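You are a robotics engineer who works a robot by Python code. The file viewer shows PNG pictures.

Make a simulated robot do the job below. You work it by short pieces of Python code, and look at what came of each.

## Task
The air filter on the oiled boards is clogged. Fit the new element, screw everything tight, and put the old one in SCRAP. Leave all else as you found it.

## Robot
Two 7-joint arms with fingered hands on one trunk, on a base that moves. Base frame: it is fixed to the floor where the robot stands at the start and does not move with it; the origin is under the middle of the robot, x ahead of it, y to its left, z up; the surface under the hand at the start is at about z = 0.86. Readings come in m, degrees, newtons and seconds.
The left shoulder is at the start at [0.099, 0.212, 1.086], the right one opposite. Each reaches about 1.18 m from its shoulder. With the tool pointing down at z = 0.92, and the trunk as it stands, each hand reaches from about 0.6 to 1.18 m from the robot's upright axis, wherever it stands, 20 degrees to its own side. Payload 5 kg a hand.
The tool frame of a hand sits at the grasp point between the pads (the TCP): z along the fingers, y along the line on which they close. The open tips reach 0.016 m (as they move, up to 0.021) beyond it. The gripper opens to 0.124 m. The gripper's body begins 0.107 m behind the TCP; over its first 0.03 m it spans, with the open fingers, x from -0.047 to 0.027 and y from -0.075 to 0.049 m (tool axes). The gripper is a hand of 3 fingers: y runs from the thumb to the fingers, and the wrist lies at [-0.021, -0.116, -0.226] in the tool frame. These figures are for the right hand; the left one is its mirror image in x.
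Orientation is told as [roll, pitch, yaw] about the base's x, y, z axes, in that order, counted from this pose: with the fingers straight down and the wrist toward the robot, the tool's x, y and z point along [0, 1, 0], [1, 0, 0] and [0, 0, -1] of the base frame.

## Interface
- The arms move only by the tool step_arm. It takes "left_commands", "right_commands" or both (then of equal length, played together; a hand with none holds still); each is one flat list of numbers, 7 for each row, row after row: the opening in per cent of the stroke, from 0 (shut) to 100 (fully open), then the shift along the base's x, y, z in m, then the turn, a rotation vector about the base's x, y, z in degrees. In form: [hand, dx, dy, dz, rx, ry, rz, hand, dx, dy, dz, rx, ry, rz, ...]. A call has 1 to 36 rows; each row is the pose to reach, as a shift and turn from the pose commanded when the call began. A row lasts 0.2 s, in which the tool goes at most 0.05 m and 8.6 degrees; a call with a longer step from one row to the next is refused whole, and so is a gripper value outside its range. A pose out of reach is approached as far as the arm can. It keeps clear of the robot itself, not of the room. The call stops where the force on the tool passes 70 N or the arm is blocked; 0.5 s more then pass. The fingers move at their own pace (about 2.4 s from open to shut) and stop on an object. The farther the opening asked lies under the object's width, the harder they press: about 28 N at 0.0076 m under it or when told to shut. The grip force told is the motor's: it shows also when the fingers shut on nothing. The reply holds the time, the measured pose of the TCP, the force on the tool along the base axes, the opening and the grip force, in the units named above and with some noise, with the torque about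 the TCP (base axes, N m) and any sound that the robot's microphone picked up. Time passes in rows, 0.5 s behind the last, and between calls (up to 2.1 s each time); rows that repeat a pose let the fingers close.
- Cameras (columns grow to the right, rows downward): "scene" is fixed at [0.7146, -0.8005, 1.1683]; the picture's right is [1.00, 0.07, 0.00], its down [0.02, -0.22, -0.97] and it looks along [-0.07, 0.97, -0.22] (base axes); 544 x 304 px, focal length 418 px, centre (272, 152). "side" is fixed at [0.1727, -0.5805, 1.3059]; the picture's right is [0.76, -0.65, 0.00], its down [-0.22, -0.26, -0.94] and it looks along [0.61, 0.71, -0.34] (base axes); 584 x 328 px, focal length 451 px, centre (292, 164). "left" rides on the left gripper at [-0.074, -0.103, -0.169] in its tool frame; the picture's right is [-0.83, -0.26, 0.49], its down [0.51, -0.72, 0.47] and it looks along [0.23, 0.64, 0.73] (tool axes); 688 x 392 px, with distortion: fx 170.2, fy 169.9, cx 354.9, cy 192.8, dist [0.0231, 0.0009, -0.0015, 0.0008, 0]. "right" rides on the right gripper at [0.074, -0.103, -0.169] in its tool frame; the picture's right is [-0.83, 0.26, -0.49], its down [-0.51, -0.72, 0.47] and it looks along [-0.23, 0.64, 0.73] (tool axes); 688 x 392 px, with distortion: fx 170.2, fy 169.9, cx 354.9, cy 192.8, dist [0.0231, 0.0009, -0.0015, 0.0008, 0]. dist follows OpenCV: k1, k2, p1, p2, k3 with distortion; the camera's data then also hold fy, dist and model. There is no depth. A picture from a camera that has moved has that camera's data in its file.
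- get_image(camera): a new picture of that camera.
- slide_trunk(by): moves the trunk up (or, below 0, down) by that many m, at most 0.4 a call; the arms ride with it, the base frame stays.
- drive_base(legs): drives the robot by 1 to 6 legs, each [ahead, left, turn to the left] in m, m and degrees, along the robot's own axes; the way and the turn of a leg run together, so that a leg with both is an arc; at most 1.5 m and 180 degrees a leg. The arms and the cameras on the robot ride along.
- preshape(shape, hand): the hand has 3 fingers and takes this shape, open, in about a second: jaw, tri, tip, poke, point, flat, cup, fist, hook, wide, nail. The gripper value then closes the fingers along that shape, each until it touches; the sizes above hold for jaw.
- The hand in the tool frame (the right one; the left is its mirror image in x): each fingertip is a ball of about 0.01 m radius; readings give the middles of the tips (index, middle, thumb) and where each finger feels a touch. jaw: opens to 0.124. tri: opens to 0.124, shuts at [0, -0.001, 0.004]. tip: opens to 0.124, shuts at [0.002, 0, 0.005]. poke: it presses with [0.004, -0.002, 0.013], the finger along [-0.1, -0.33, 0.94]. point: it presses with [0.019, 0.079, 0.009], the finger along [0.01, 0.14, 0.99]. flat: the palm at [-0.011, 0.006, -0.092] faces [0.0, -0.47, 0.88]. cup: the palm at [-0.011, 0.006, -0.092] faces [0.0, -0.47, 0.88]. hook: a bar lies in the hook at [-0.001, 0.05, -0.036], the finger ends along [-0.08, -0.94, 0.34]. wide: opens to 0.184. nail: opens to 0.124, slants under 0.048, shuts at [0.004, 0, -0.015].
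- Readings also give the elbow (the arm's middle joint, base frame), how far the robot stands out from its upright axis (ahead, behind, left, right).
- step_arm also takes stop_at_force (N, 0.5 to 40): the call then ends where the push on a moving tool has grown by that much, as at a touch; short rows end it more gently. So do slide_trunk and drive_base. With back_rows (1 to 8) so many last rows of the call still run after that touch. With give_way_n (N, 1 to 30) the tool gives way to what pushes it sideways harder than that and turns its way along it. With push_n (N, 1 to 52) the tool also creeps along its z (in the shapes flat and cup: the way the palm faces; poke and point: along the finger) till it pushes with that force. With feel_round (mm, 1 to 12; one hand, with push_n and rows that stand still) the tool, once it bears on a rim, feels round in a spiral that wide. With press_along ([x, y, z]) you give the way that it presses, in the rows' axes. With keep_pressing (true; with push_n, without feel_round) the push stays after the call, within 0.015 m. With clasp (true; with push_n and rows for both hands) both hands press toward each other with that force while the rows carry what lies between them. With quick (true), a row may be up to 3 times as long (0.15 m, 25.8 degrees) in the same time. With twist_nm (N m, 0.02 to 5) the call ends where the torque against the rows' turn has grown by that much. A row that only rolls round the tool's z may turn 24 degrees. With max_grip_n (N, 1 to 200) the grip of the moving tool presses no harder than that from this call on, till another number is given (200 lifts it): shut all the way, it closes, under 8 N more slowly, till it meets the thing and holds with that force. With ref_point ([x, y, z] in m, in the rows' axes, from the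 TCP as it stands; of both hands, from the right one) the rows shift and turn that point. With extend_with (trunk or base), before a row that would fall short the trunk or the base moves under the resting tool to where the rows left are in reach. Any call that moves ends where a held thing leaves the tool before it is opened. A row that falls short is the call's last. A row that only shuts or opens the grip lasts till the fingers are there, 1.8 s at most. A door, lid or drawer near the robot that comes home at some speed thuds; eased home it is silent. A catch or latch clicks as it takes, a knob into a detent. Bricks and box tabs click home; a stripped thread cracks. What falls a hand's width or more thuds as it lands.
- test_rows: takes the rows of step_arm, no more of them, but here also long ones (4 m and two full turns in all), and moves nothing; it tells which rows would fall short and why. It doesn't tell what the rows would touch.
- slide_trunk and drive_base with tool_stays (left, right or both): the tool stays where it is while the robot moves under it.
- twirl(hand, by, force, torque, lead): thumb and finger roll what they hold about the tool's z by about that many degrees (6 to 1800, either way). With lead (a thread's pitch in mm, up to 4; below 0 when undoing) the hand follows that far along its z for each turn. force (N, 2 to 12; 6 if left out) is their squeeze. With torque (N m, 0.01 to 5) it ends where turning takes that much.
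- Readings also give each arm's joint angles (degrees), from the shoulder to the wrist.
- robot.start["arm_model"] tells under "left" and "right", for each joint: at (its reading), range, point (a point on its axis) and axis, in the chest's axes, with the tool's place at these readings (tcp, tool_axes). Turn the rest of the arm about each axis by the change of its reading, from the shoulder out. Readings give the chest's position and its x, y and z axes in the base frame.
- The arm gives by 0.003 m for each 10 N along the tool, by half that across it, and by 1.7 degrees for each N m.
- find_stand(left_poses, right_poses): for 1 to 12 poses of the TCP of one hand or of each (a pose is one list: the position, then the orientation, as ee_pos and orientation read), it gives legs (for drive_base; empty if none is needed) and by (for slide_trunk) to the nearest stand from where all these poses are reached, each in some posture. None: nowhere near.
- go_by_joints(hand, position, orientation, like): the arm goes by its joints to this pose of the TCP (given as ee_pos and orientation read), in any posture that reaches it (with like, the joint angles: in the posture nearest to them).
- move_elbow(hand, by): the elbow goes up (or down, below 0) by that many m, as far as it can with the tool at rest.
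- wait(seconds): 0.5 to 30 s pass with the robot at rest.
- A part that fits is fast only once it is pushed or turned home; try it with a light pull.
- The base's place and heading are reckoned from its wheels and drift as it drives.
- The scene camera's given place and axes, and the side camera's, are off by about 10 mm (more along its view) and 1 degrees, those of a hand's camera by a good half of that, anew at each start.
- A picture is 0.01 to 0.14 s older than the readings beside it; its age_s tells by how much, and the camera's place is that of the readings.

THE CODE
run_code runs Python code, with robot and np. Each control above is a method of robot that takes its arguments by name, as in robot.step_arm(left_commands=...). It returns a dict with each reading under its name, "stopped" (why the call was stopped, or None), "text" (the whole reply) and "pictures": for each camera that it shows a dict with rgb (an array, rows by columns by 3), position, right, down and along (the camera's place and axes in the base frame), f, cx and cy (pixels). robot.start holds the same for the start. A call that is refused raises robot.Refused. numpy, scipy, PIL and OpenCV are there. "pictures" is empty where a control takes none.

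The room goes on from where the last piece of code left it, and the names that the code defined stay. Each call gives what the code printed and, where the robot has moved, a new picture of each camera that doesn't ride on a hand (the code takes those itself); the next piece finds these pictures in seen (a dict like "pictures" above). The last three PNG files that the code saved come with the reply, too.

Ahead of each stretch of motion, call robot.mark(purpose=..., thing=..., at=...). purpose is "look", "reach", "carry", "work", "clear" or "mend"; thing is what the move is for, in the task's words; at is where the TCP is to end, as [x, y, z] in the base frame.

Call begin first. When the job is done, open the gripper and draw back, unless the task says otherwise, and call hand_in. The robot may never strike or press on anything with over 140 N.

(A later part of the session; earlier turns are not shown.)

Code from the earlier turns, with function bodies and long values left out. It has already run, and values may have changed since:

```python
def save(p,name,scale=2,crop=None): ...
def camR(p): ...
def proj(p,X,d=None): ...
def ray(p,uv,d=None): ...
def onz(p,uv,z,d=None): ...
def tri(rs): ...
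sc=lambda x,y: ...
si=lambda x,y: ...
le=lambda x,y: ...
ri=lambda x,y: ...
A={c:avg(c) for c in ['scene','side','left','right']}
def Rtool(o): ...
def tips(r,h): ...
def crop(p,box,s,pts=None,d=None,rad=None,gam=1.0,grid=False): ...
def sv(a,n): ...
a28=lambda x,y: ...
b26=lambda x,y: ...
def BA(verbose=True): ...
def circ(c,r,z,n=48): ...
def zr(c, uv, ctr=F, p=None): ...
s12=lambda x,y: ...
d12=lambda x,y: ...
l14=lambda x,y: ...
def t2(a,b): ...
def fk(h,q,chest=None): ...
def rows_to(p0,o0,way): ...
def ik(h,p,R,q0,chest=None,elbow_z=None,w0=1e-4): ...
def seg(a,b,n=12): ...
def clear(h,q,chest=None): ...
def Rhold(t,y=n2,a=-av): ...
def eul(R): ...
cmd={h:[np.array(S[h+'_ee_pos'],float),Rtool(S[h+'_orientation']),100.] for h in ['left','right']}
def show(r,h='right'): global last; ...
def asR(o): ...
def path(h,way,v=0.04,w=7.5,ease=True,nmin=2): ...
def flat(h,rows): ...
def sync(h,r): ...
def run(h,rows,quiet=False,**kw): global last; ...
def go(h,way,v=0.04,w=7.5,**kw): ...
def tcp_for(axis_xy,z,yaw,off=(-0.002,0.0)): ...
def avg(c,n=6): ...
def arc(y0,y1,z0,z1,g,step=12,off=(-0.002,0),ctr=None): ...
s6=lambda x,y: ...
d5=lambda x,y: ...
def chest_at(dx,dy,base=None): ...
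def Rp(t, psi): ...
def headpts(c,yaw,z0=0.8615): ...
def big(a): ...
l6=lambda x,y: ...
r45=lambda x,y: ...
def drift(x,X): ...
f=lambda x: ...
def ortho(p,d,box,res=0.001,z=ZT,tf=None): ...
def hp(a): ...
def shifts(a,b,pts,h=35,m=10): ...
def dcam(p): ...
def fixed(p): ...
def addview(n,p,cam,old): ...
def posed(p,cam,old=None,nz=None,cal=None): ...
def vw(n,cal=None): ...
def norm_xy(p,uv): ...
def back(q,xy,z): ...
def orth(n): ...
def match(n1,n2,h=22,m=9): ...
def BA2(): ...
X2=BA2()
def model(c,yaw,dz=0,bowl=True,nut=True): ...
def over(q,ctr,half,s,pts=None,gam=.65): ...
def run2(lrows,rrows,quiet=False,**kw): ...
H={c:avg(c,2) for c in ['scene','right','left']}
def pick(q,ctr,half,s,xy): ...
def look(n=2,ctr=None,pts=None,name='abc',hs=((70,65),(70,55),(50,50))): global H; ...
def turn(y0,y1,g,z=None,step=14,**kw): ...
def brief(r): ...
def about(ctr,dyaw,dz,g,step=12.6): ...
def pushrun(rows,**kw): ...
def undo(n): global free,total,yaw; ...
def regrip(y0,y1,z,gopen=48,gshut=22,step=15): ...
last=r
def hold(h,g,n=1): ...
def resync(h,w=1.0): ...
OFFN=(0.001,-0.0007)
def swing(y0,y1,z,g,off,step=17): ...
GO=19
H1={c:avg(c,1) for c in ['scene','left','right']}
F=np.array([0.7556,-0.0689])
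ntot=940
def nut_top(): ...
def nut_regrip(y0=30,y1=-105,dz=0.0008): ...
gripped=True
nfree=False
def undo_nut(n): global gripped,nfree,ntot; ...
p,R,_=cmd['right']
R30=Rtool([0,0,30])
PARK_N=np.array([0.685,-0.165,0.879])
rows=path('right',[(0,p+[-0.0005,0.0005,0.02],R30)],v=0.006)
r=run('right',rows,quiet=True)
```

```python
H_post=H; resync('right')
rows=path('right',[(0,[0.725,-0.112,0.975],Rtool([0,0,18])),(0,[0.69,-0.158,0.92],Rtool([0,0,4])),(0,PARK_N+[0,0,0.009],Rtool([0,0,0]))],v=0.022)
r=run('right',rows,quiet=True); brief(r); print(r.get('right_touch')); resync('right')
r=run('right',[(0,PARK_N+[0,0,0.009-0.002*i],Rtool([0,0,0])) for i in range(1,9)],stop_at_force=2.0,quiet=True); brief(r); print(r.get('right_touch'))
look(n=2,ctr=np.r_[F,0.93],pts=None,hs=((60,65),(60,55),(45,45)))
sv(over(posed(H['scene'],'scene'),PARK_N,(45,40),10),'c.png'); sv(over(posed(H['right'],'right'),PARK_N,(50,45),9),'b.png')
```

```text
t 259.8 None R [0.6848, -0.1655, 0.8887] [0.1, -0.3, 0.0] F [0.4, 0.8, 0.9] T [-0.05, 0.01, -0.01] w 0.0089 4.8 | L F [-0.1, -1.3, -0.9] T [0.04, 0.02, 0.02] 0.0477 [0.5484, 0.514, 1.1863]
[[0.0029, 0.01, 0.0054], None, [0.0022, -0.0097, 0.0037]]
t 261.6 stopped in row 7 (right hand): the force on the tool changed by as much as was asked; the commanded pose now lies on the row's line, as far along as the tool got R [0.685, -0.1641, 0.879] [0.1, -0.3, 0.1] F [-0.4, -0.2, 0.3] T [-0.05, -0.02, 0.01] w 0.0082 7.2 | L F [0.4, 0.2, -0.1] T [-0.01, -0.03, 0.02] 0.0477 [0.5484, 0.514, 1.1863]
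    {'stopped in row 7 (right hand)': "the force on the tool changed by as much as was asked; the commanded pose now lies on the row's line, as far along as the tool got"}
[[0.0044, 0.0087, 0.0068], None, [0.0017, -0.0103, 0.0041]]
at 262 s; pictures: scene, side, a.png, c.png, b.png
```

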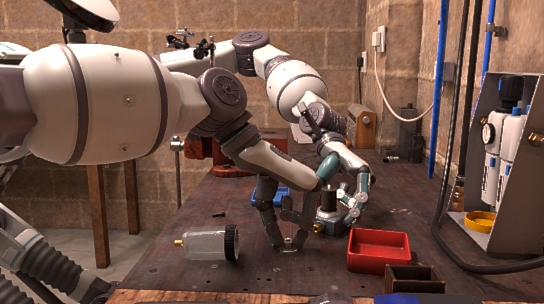

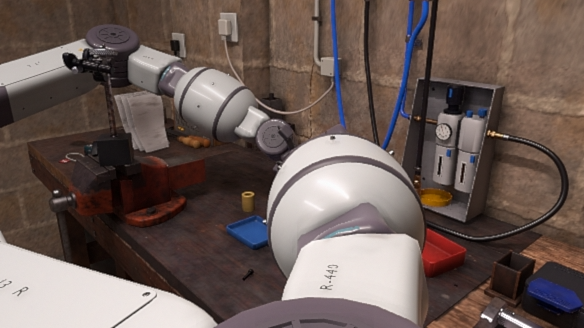

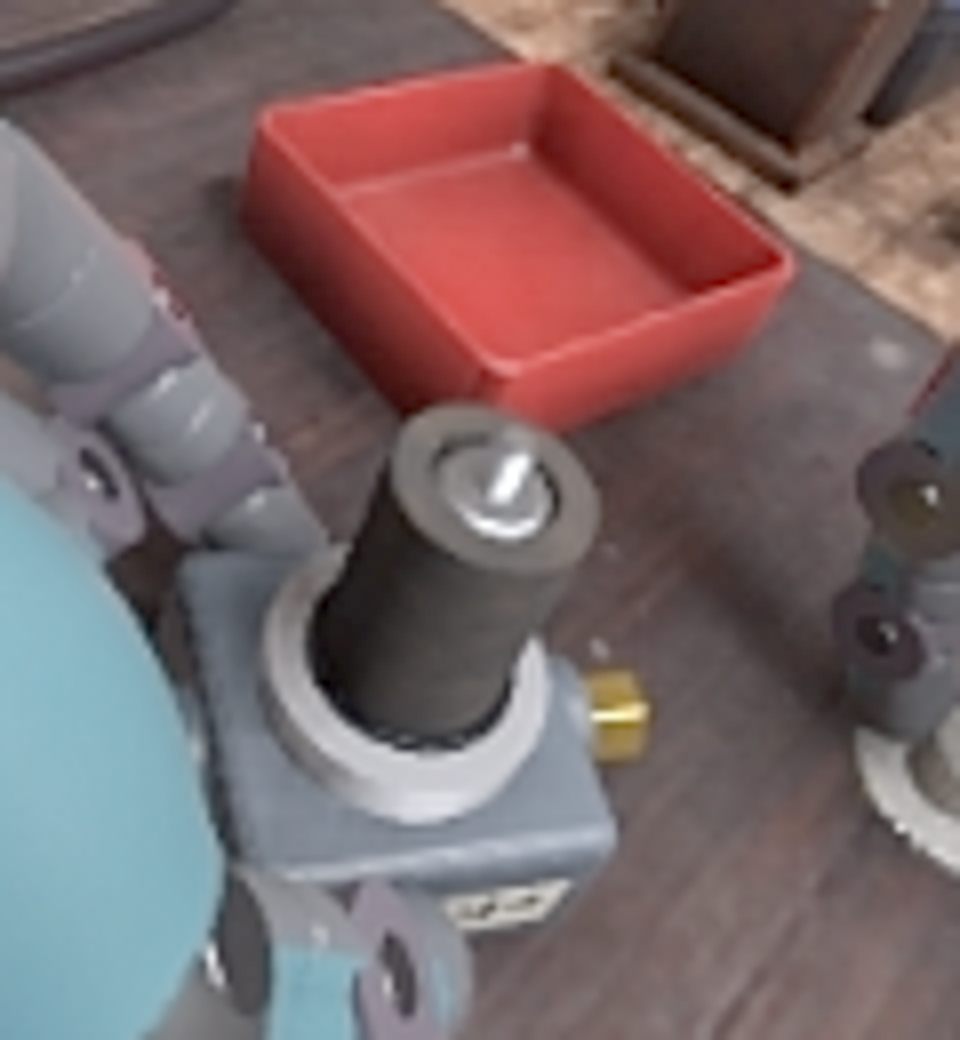

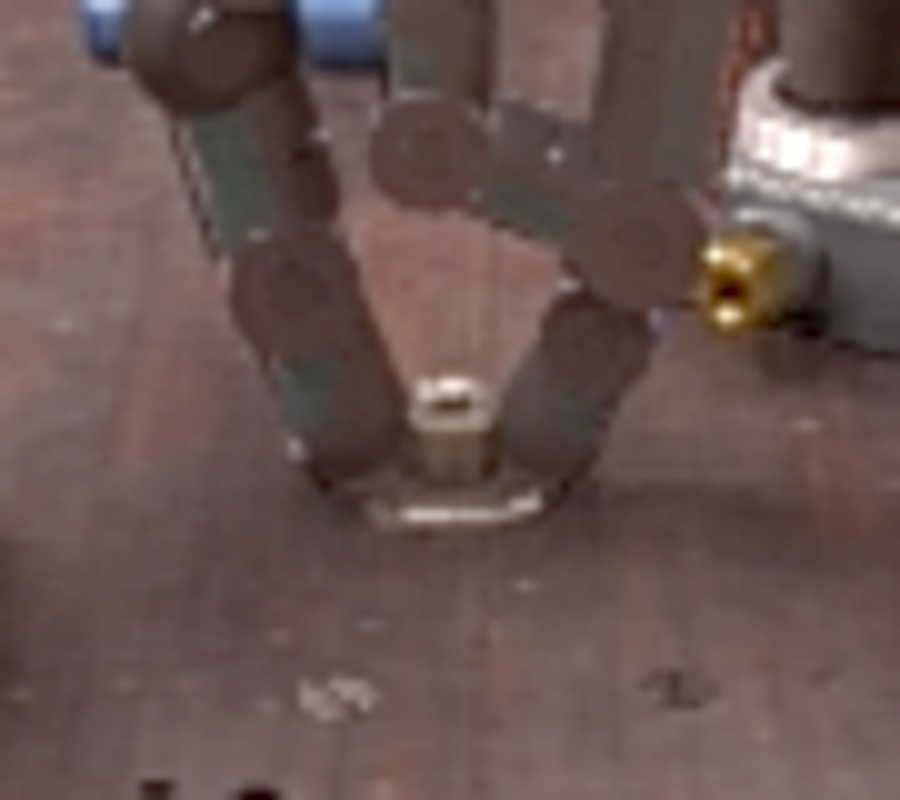

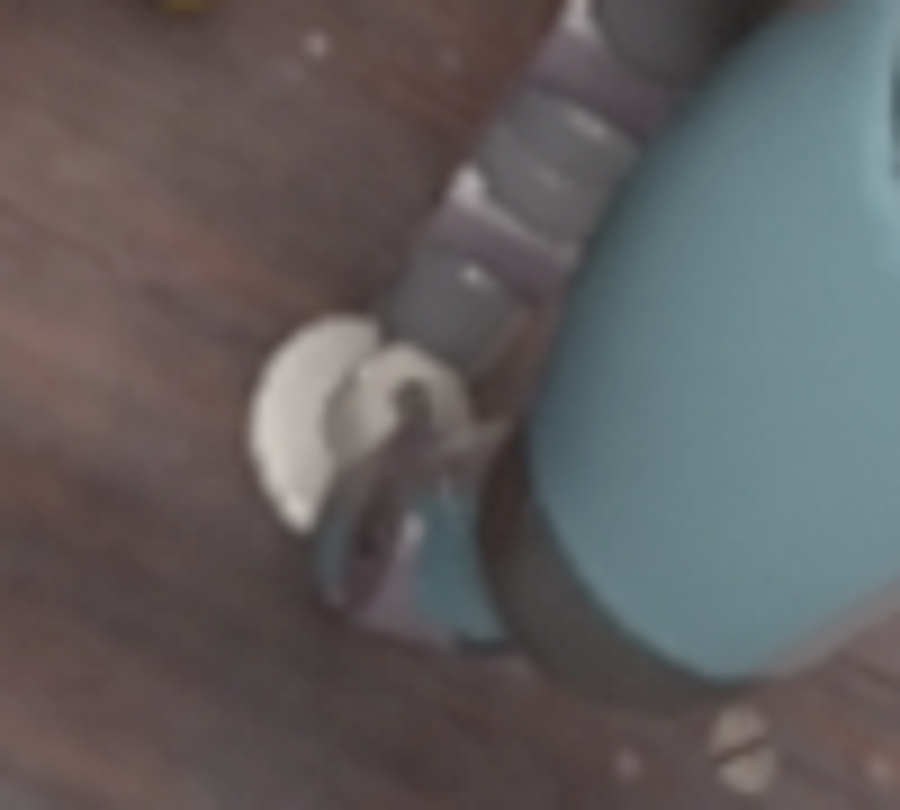

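```python
q=posed(H1['right'],'right')
sv(np.hstack([over(q,[0.66,0.085,0.87],(45,45),8,gam=.6),over(q,[0.825,-0.19,0.875],(45,45),8,gam=.6)]),'a.png')
sv(crop(A['side'],(40,200,220,328),7,gam=.5),'b.png')
qL=posed(H['left'],'left'); c0=np.r_[F,0.93]
Xe=tri([pick(qL,c0,(60,65),8,(495,487)),pick(posed(H_post['scene'],'scene'),np.r_[F,0.95],(45,45),9,(405,470))]); print('element top',Xe)
Xs=tri([pick(qL,c0,(60,65),8,(514,446)),pick(posed(H_post['scene'],'scene'),np.r_[F,0.95],(45,45),9,(404,432))]); print('stud top',Xs)
sv(over(qL,c0,(30,36),16,np.r_[circ(F,0.014,0.9385,24),circ(F,0.008,0.9385,16),circ(F,0.003,0.946,8),circ(F,0.021,0.901,30)]),'c.png')
```

```text
element top (array([ 0.75564509, -0.0675893 ,  0.93730615]), [0.6, 0.6])
stud top (array([ 0.75543392, -0.0671172 ,  0.94526324]), [0.9, 0.9])
at 262 s; pictures: a.png, b.png, c.png
```

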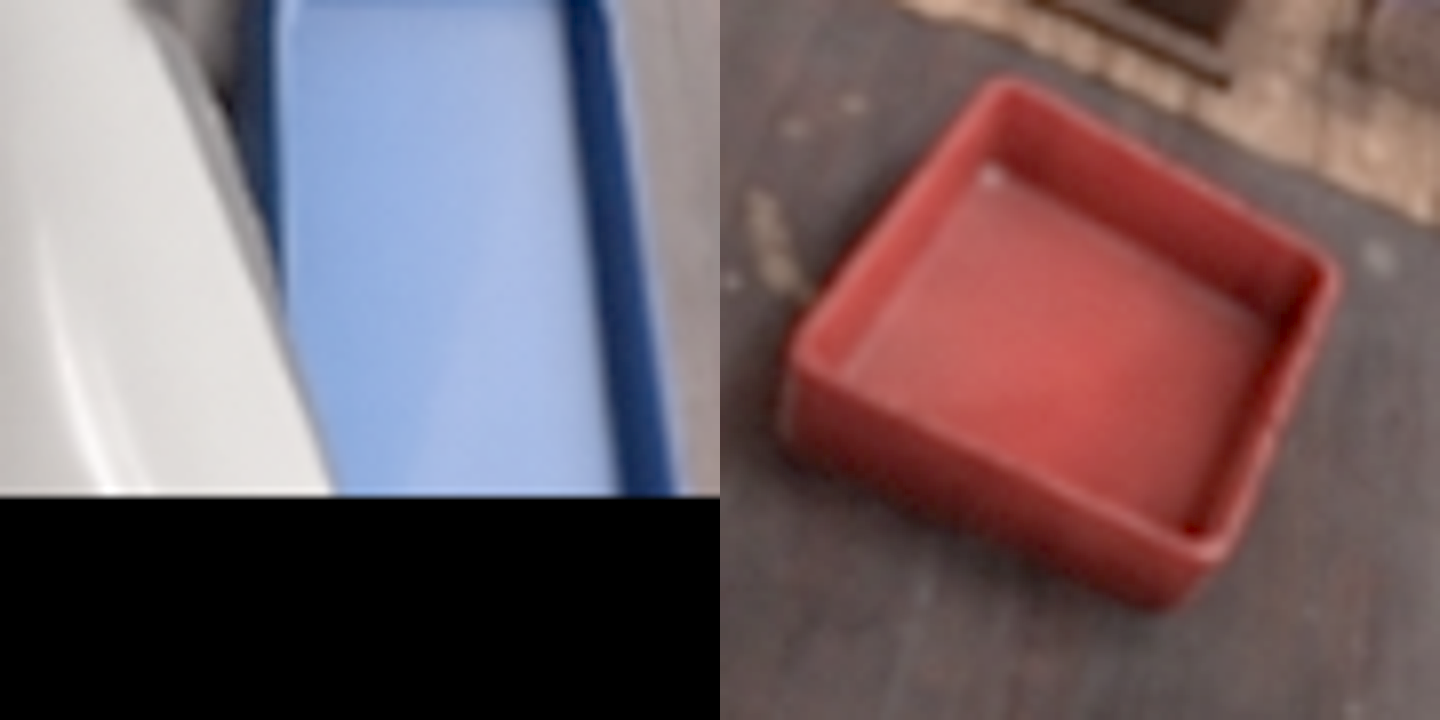

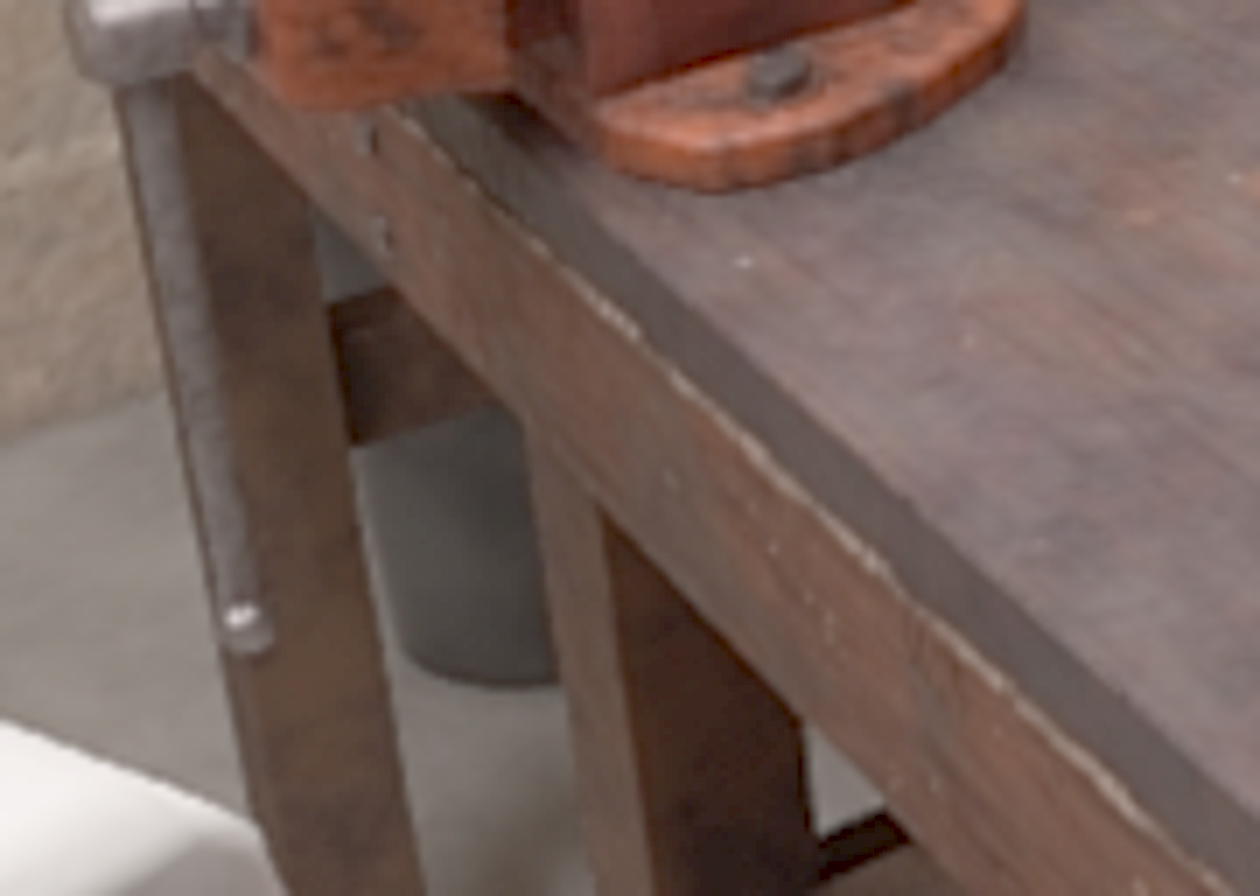

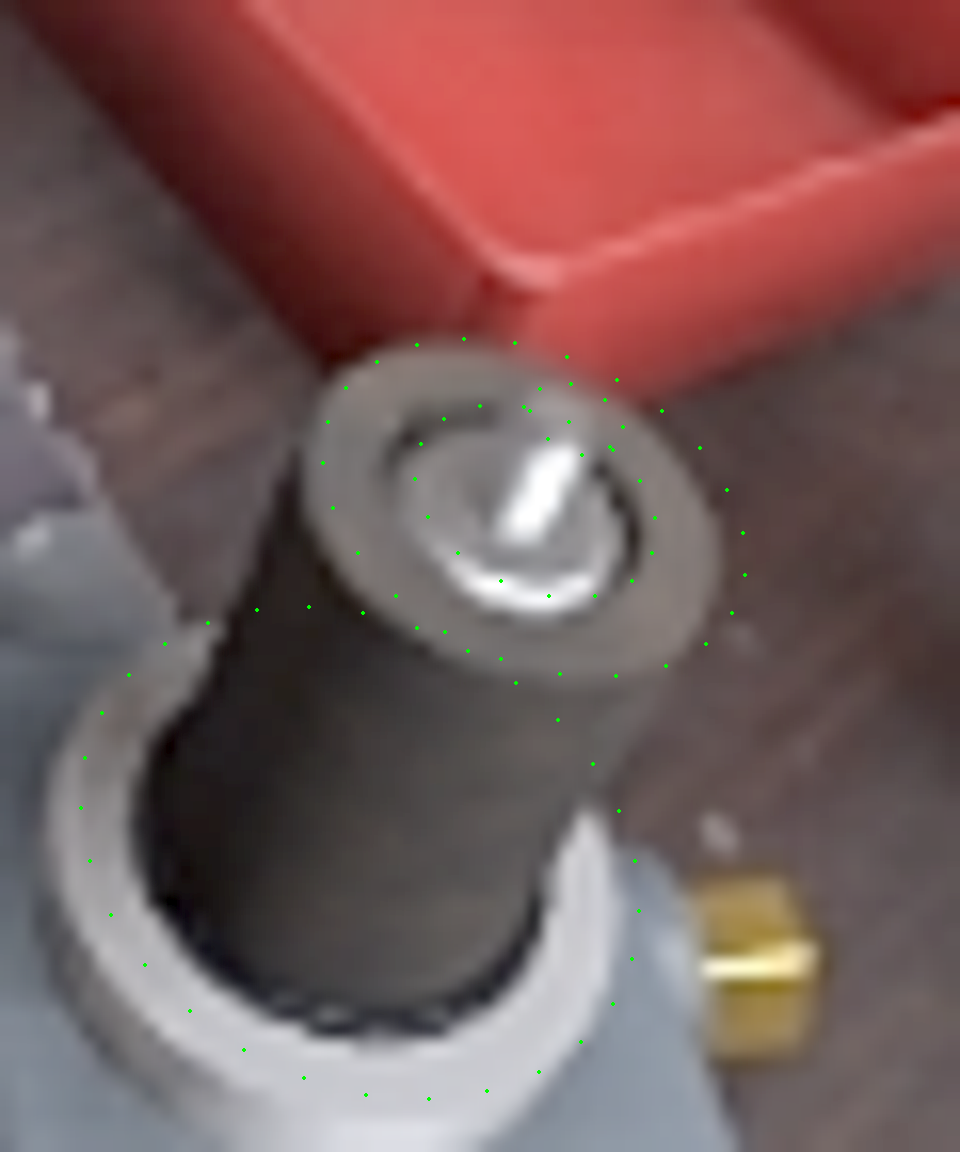

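```python
robot.mark(purpose='clear',thing='filter nut',at=[0.695,-0.15,0.93])
F=np.array([0.7557,-0.0677])
r=run('right',hold('right',24),quiet=True); brief(r); PARK_N=np.array(r['right_ee_pos'])
YE=-5; RE=Rtool([0,0,YE]); PE=tcp_for(F,0.931,YE,OFFN)
robot.mark(purpose='reach',thing='old element',at=PE.tolist())
p=cmd['right'][0].copy()
rows=path('right',[(26,p+[0,0,0.025],cmd['right'][1]),(30,[0.712,-0.125,0.962],RE),(32,PE+[-0.004,-0.006,0.04],RE),(32,PE+[0,0,0.022],RE),(30,PE,RE)],v=0.018)
r=run('right',rows,quiet=True); brief(r)
look(n=2,ctr=np.r_[F,0.93],pts=None,hs=((60,65),(60,55),(70,60)))
```

```text
t 263.1 None R [0.685, -0.1641, 0.8787] [0.1, -0.3, 0.1] F [-0.3, -0.4, -1.0] T [0.03, 0.0, -0.01] w 0.0326 0.0 | L F [0.0, -0.2, -0.3] T [0.04, 0.0, 0.0] 0.0477 [0.5484, 0.514, 1.1863]
t 266.5 None R [0.7557, -0.0689, 0.9317] [0.1, 0.2, -5.1] F [-0.2, -0.4, -0.4] T [-0.02, 0.01, 0.0] w 0.0368 0.1 | L F [-0.9, -0.2, 0.5] T [-0.02, -0.02, 0.0] 0.0478 [0.5484, 0.514, 1.1863]
at 266 s; pictures: scene, side, a.png, b.png, c.png
```

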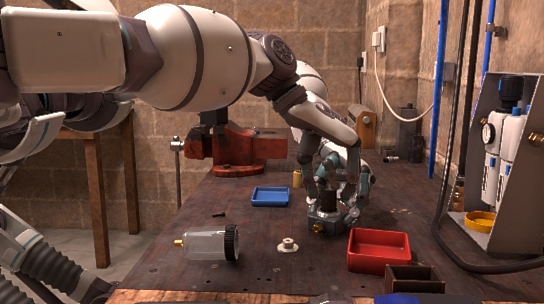

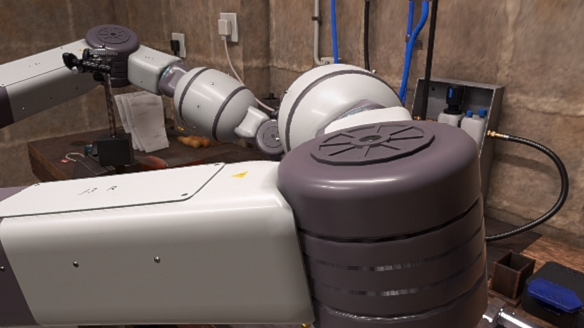

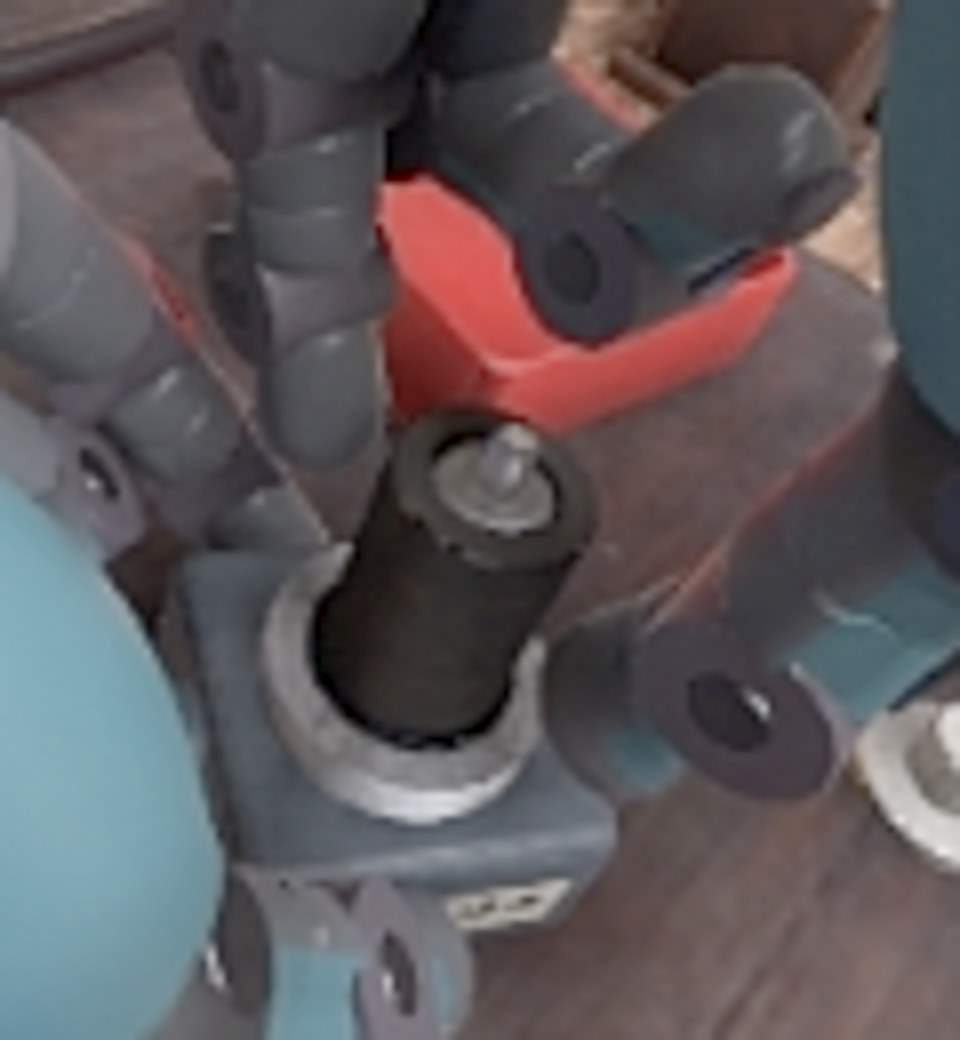

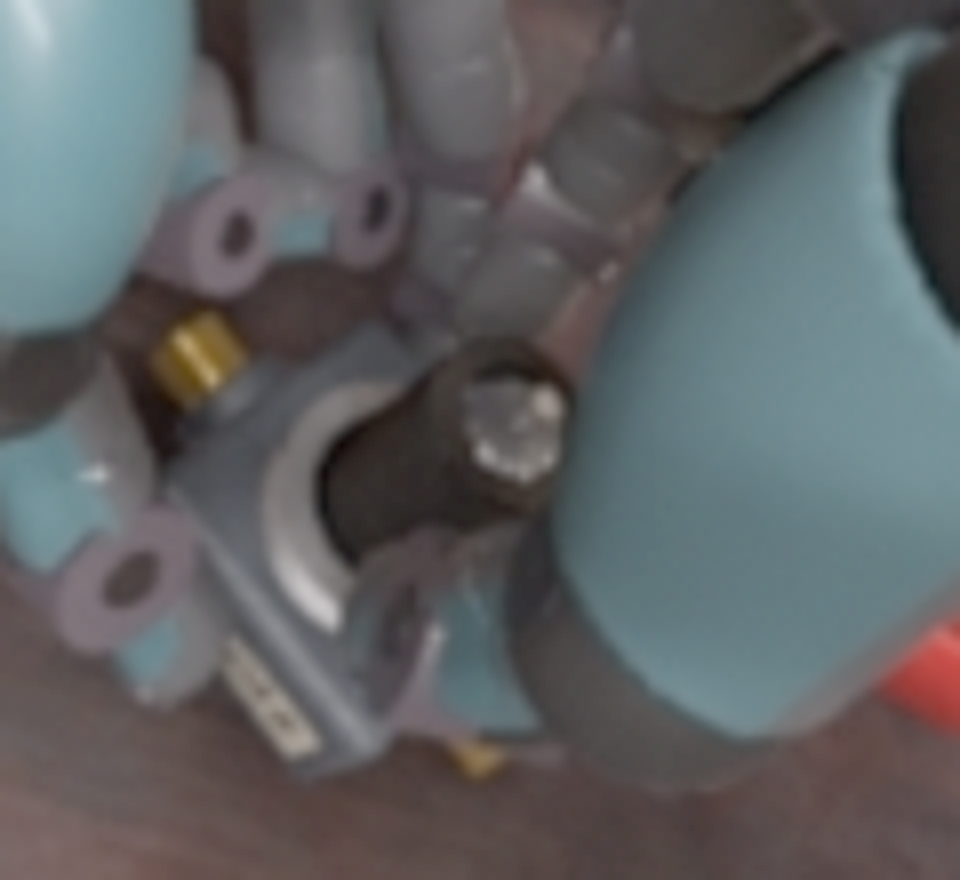

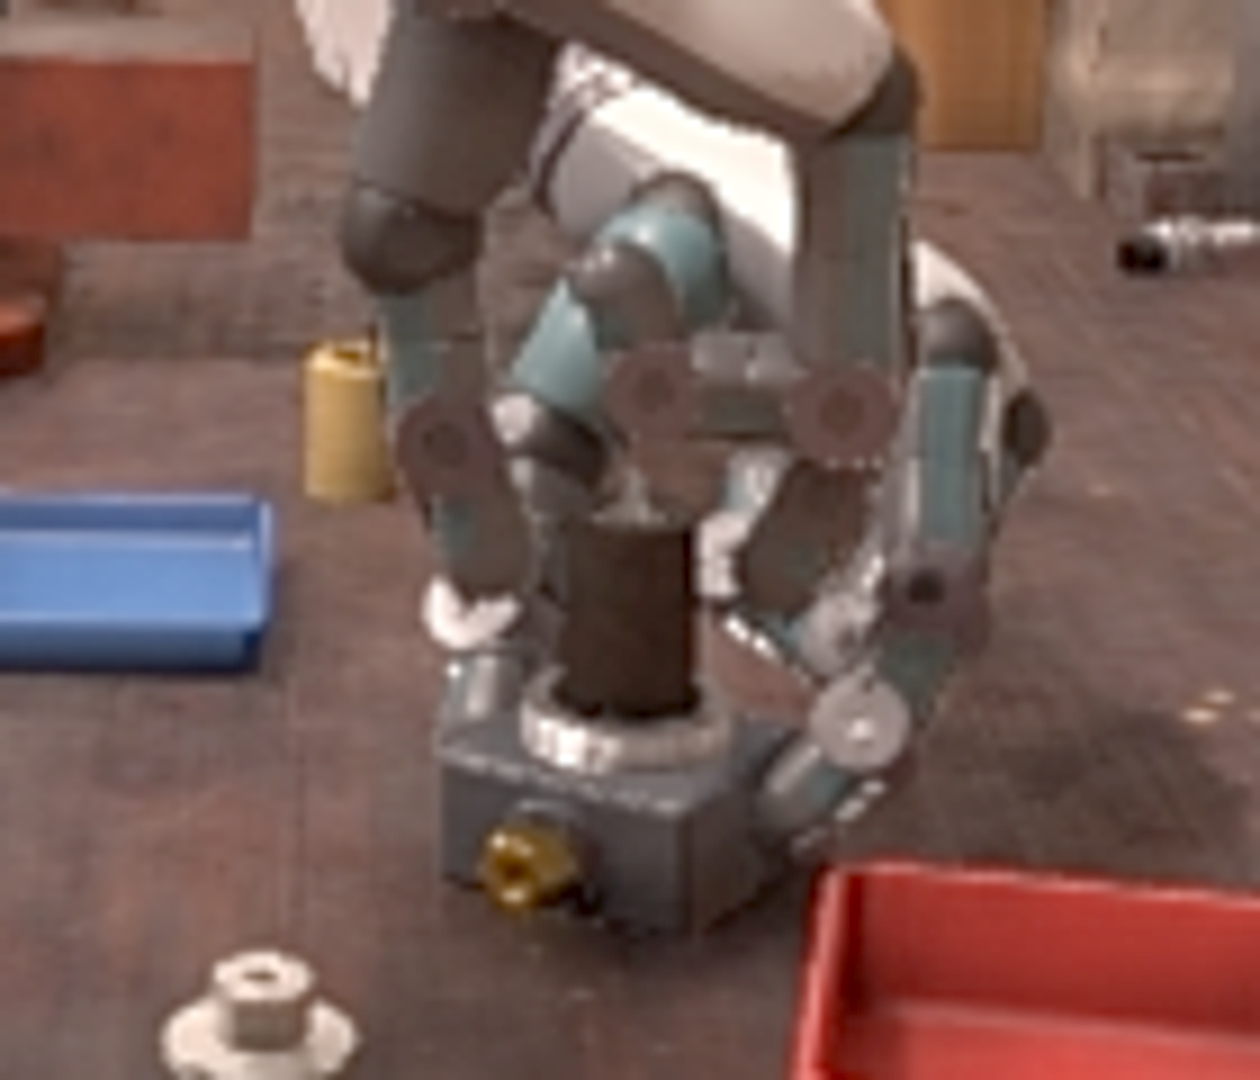

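```python
r=run('right',hold('right',0),max_grip_n=10,quiet=True); brief(r); print(r.get('right_touch'))
RED=np.mean([X2[k] for k in ['redNL','redFL','redFR','redNR']],0); print(RED)
robot.mark(purpose='carry',thing='old element',at=[RED[0],RED[1],0.9])
p=cmd['right'][0].copy()
r=run('right',path('right',[(0,p+[0,0.0008,0.058],RE)],v=0.008),stop_at_force=7,quiet=True); brief(r); print(r.get('right_touch'))
look(n=2,ctr=np.r_[F,0.94],pts=None,hs=((60,75),(60,55),(60,60)))
```

```text
t 268.0 None R [0.7555, -0.069, 0.9318] [0.1, 0.1, -5.0] F [-0.3, 0.0, -0.1] T [0.0, 0.03, 0.04] w 0.0249 9.6 | L F [-0.6, 0.6, -0.1] T [0.0, -0.05, 0.02] 0.0477 [0.5484, 0.514, 1.1863]
[[0.0025, 0.0138, 0.0046], None, [0.0009, -0.0143, 0.0025]]
[ 0.82440996 -0.19235077  0.89173023]
t 270.9 None R [0.7555, -0.0675, 0.9887] [0.1, 0.1, -5.1] F [-0.5, 0.1, -1.4] T [-0.01, -0.02, -0.02] w 0.0236 9.4 | L F [-0.5, 1.1, 1.1] T [0.0, 0.01, 0.0] 0.0478 [0.5484, 0.514, 1.1863]
[[0.002, 0.014, 0.0052], None, [0.0013, -0.0139, 0.0026]]
at 271 s; pictures: scene, side, a.png, b.png, c.png
```

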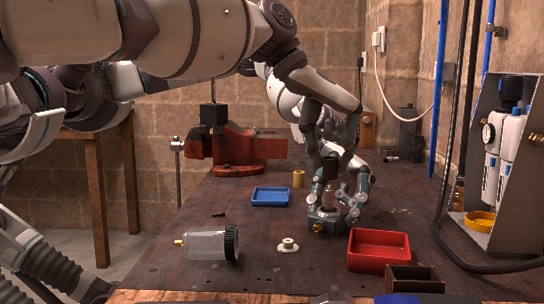

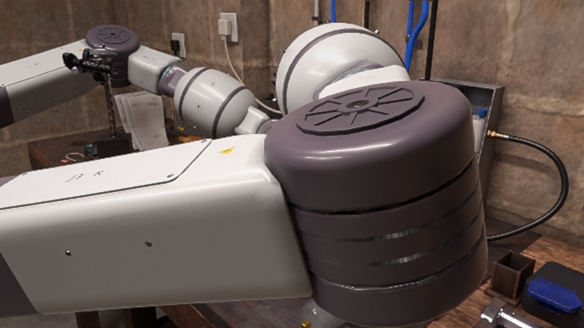

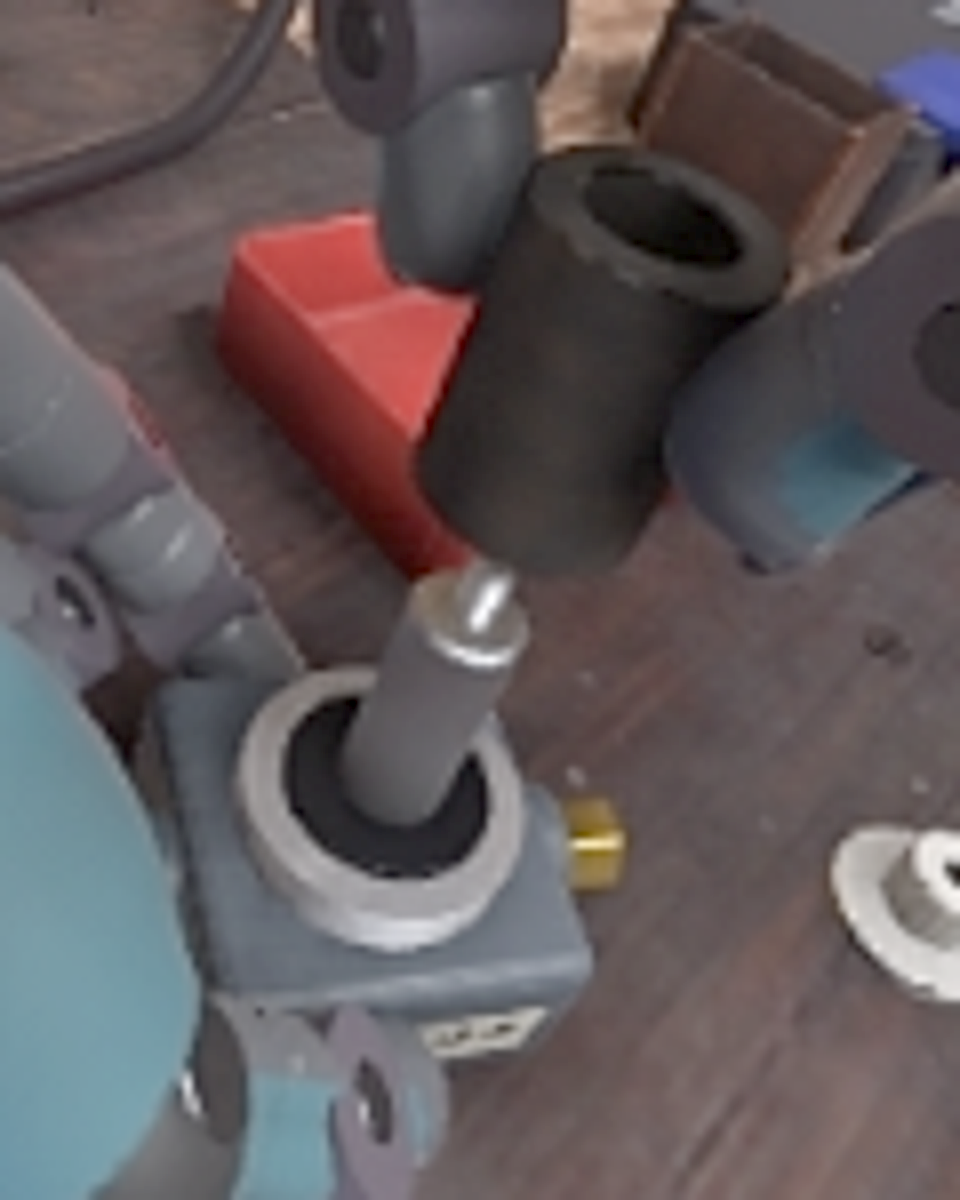

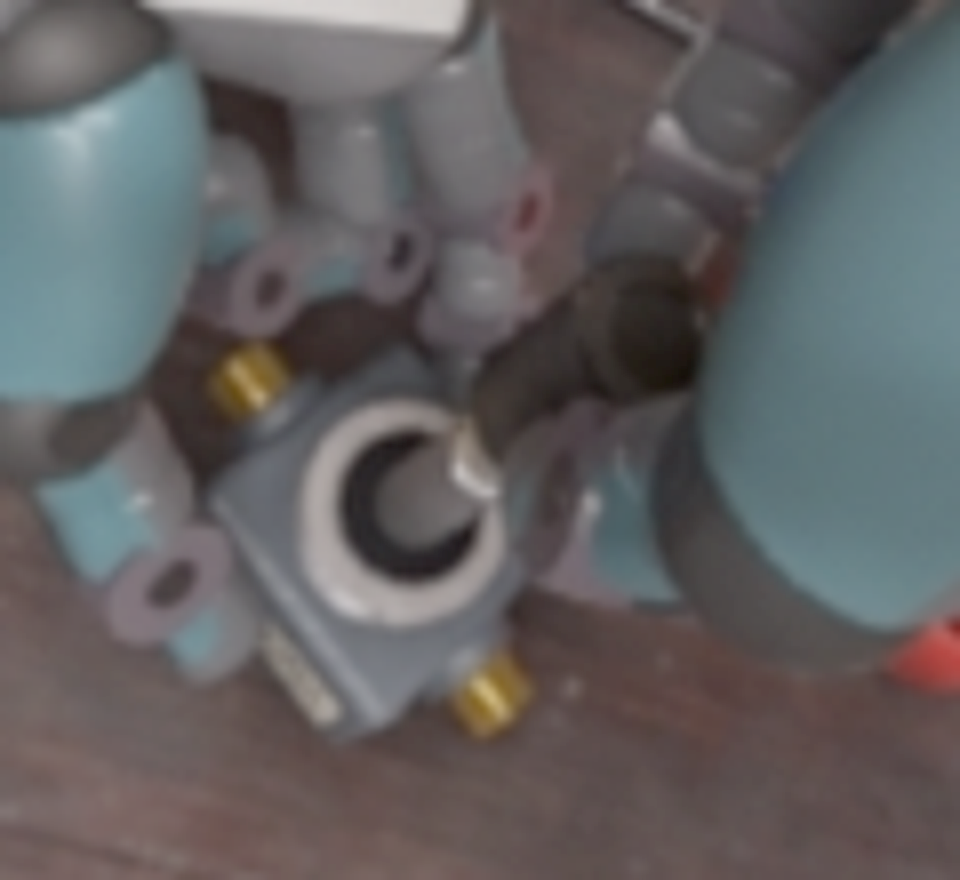

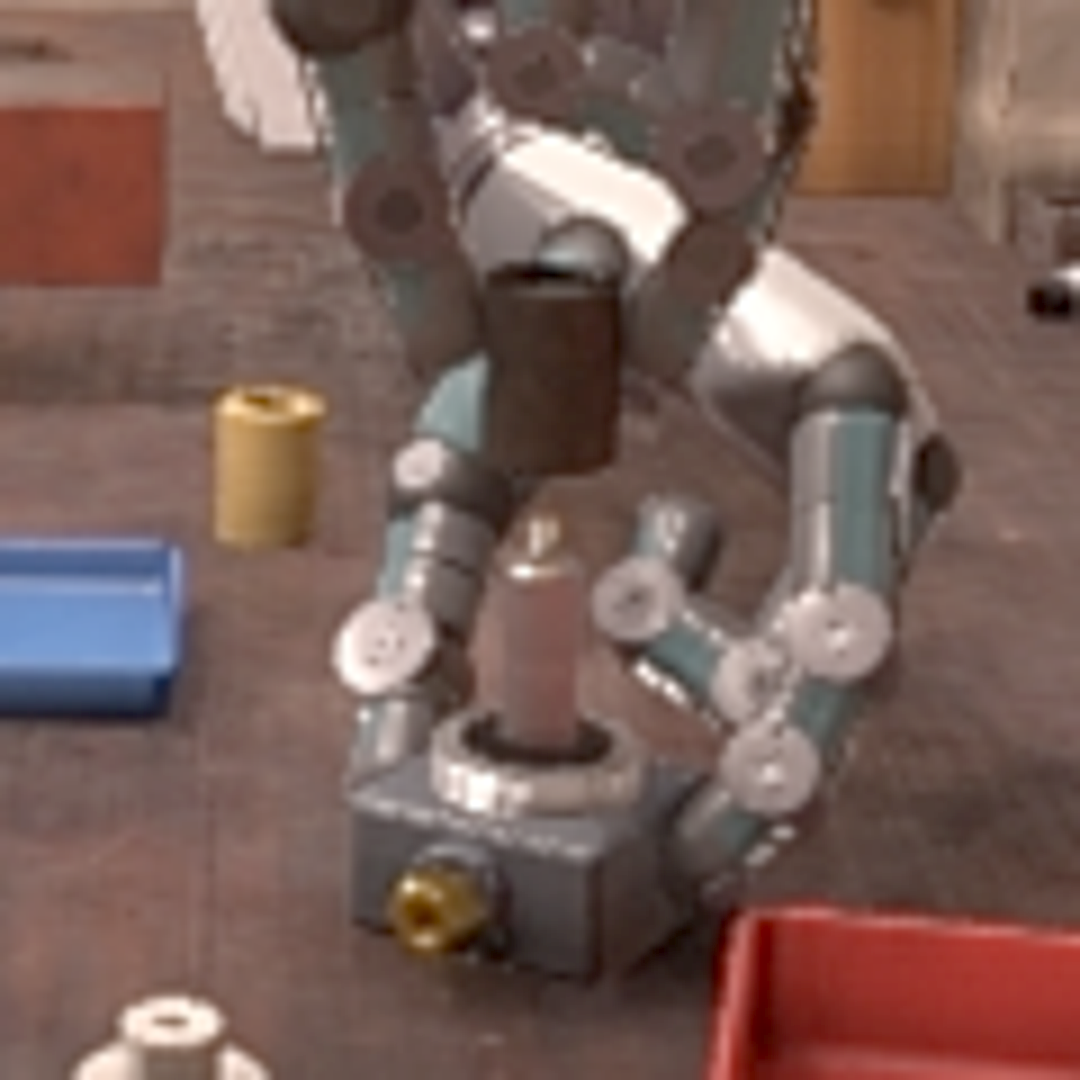

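```python
H_bare=H; resync('right',0.5)
YR=-115; PR=np.r_[RED[:2],0.912]
rows=path('right',[(0,[0.79,-0.135,0.985],Rtool([0,0,-45])),(0,[0.82,-0.185,0.95],Rtool([0,0,-95])),(0,PR,Rtool([0,0,YR]))],v=0.02,w=7.6)
print(len(rows),robot.test_rows(right_commands=flat('right',rows))['text'])
r=run('right',rows,quiet=True); brief(r); print(r.get('right_touch'))
H={c:avg(c,5) for c in ['scene','right','left']}
q=posed(H['right'],'right'); save(H['right'],'a.png',2)
sv(over(q,[0.866,-0.2,0.877],(45,45),12,gam=.55),'b.png')
sv(over(posed(H['scene'],'scene'),PR,(70,70),7),'c.png')
```

```text
17 every row is in reach
right fingertips at the last pose, as now bent (base frame): [[0.817, -0.213, 0.907], [0.815, -0.185, 0.983], [0.835, -0.173, 0.909]]
t 274.8 None R [0.8242, -0.1924, 0.913] [-0.2, 0.3, -115.3] F [0.2, 0.2, -0.9] T [0.01, 0.01, 0.05] w 0.0237 10.4 | L F [0.8, 0.1, -0.4] T [0.04, -0.01, -0.02] 0.0477 [0.5484, 0.514, 1.1863]
[[0.001, 0.014, 0.0054], None, [0.0006, -0.0143, 0.0042]]
at 275 s; pictures: scene, side, a.png, b.png, c.png
```

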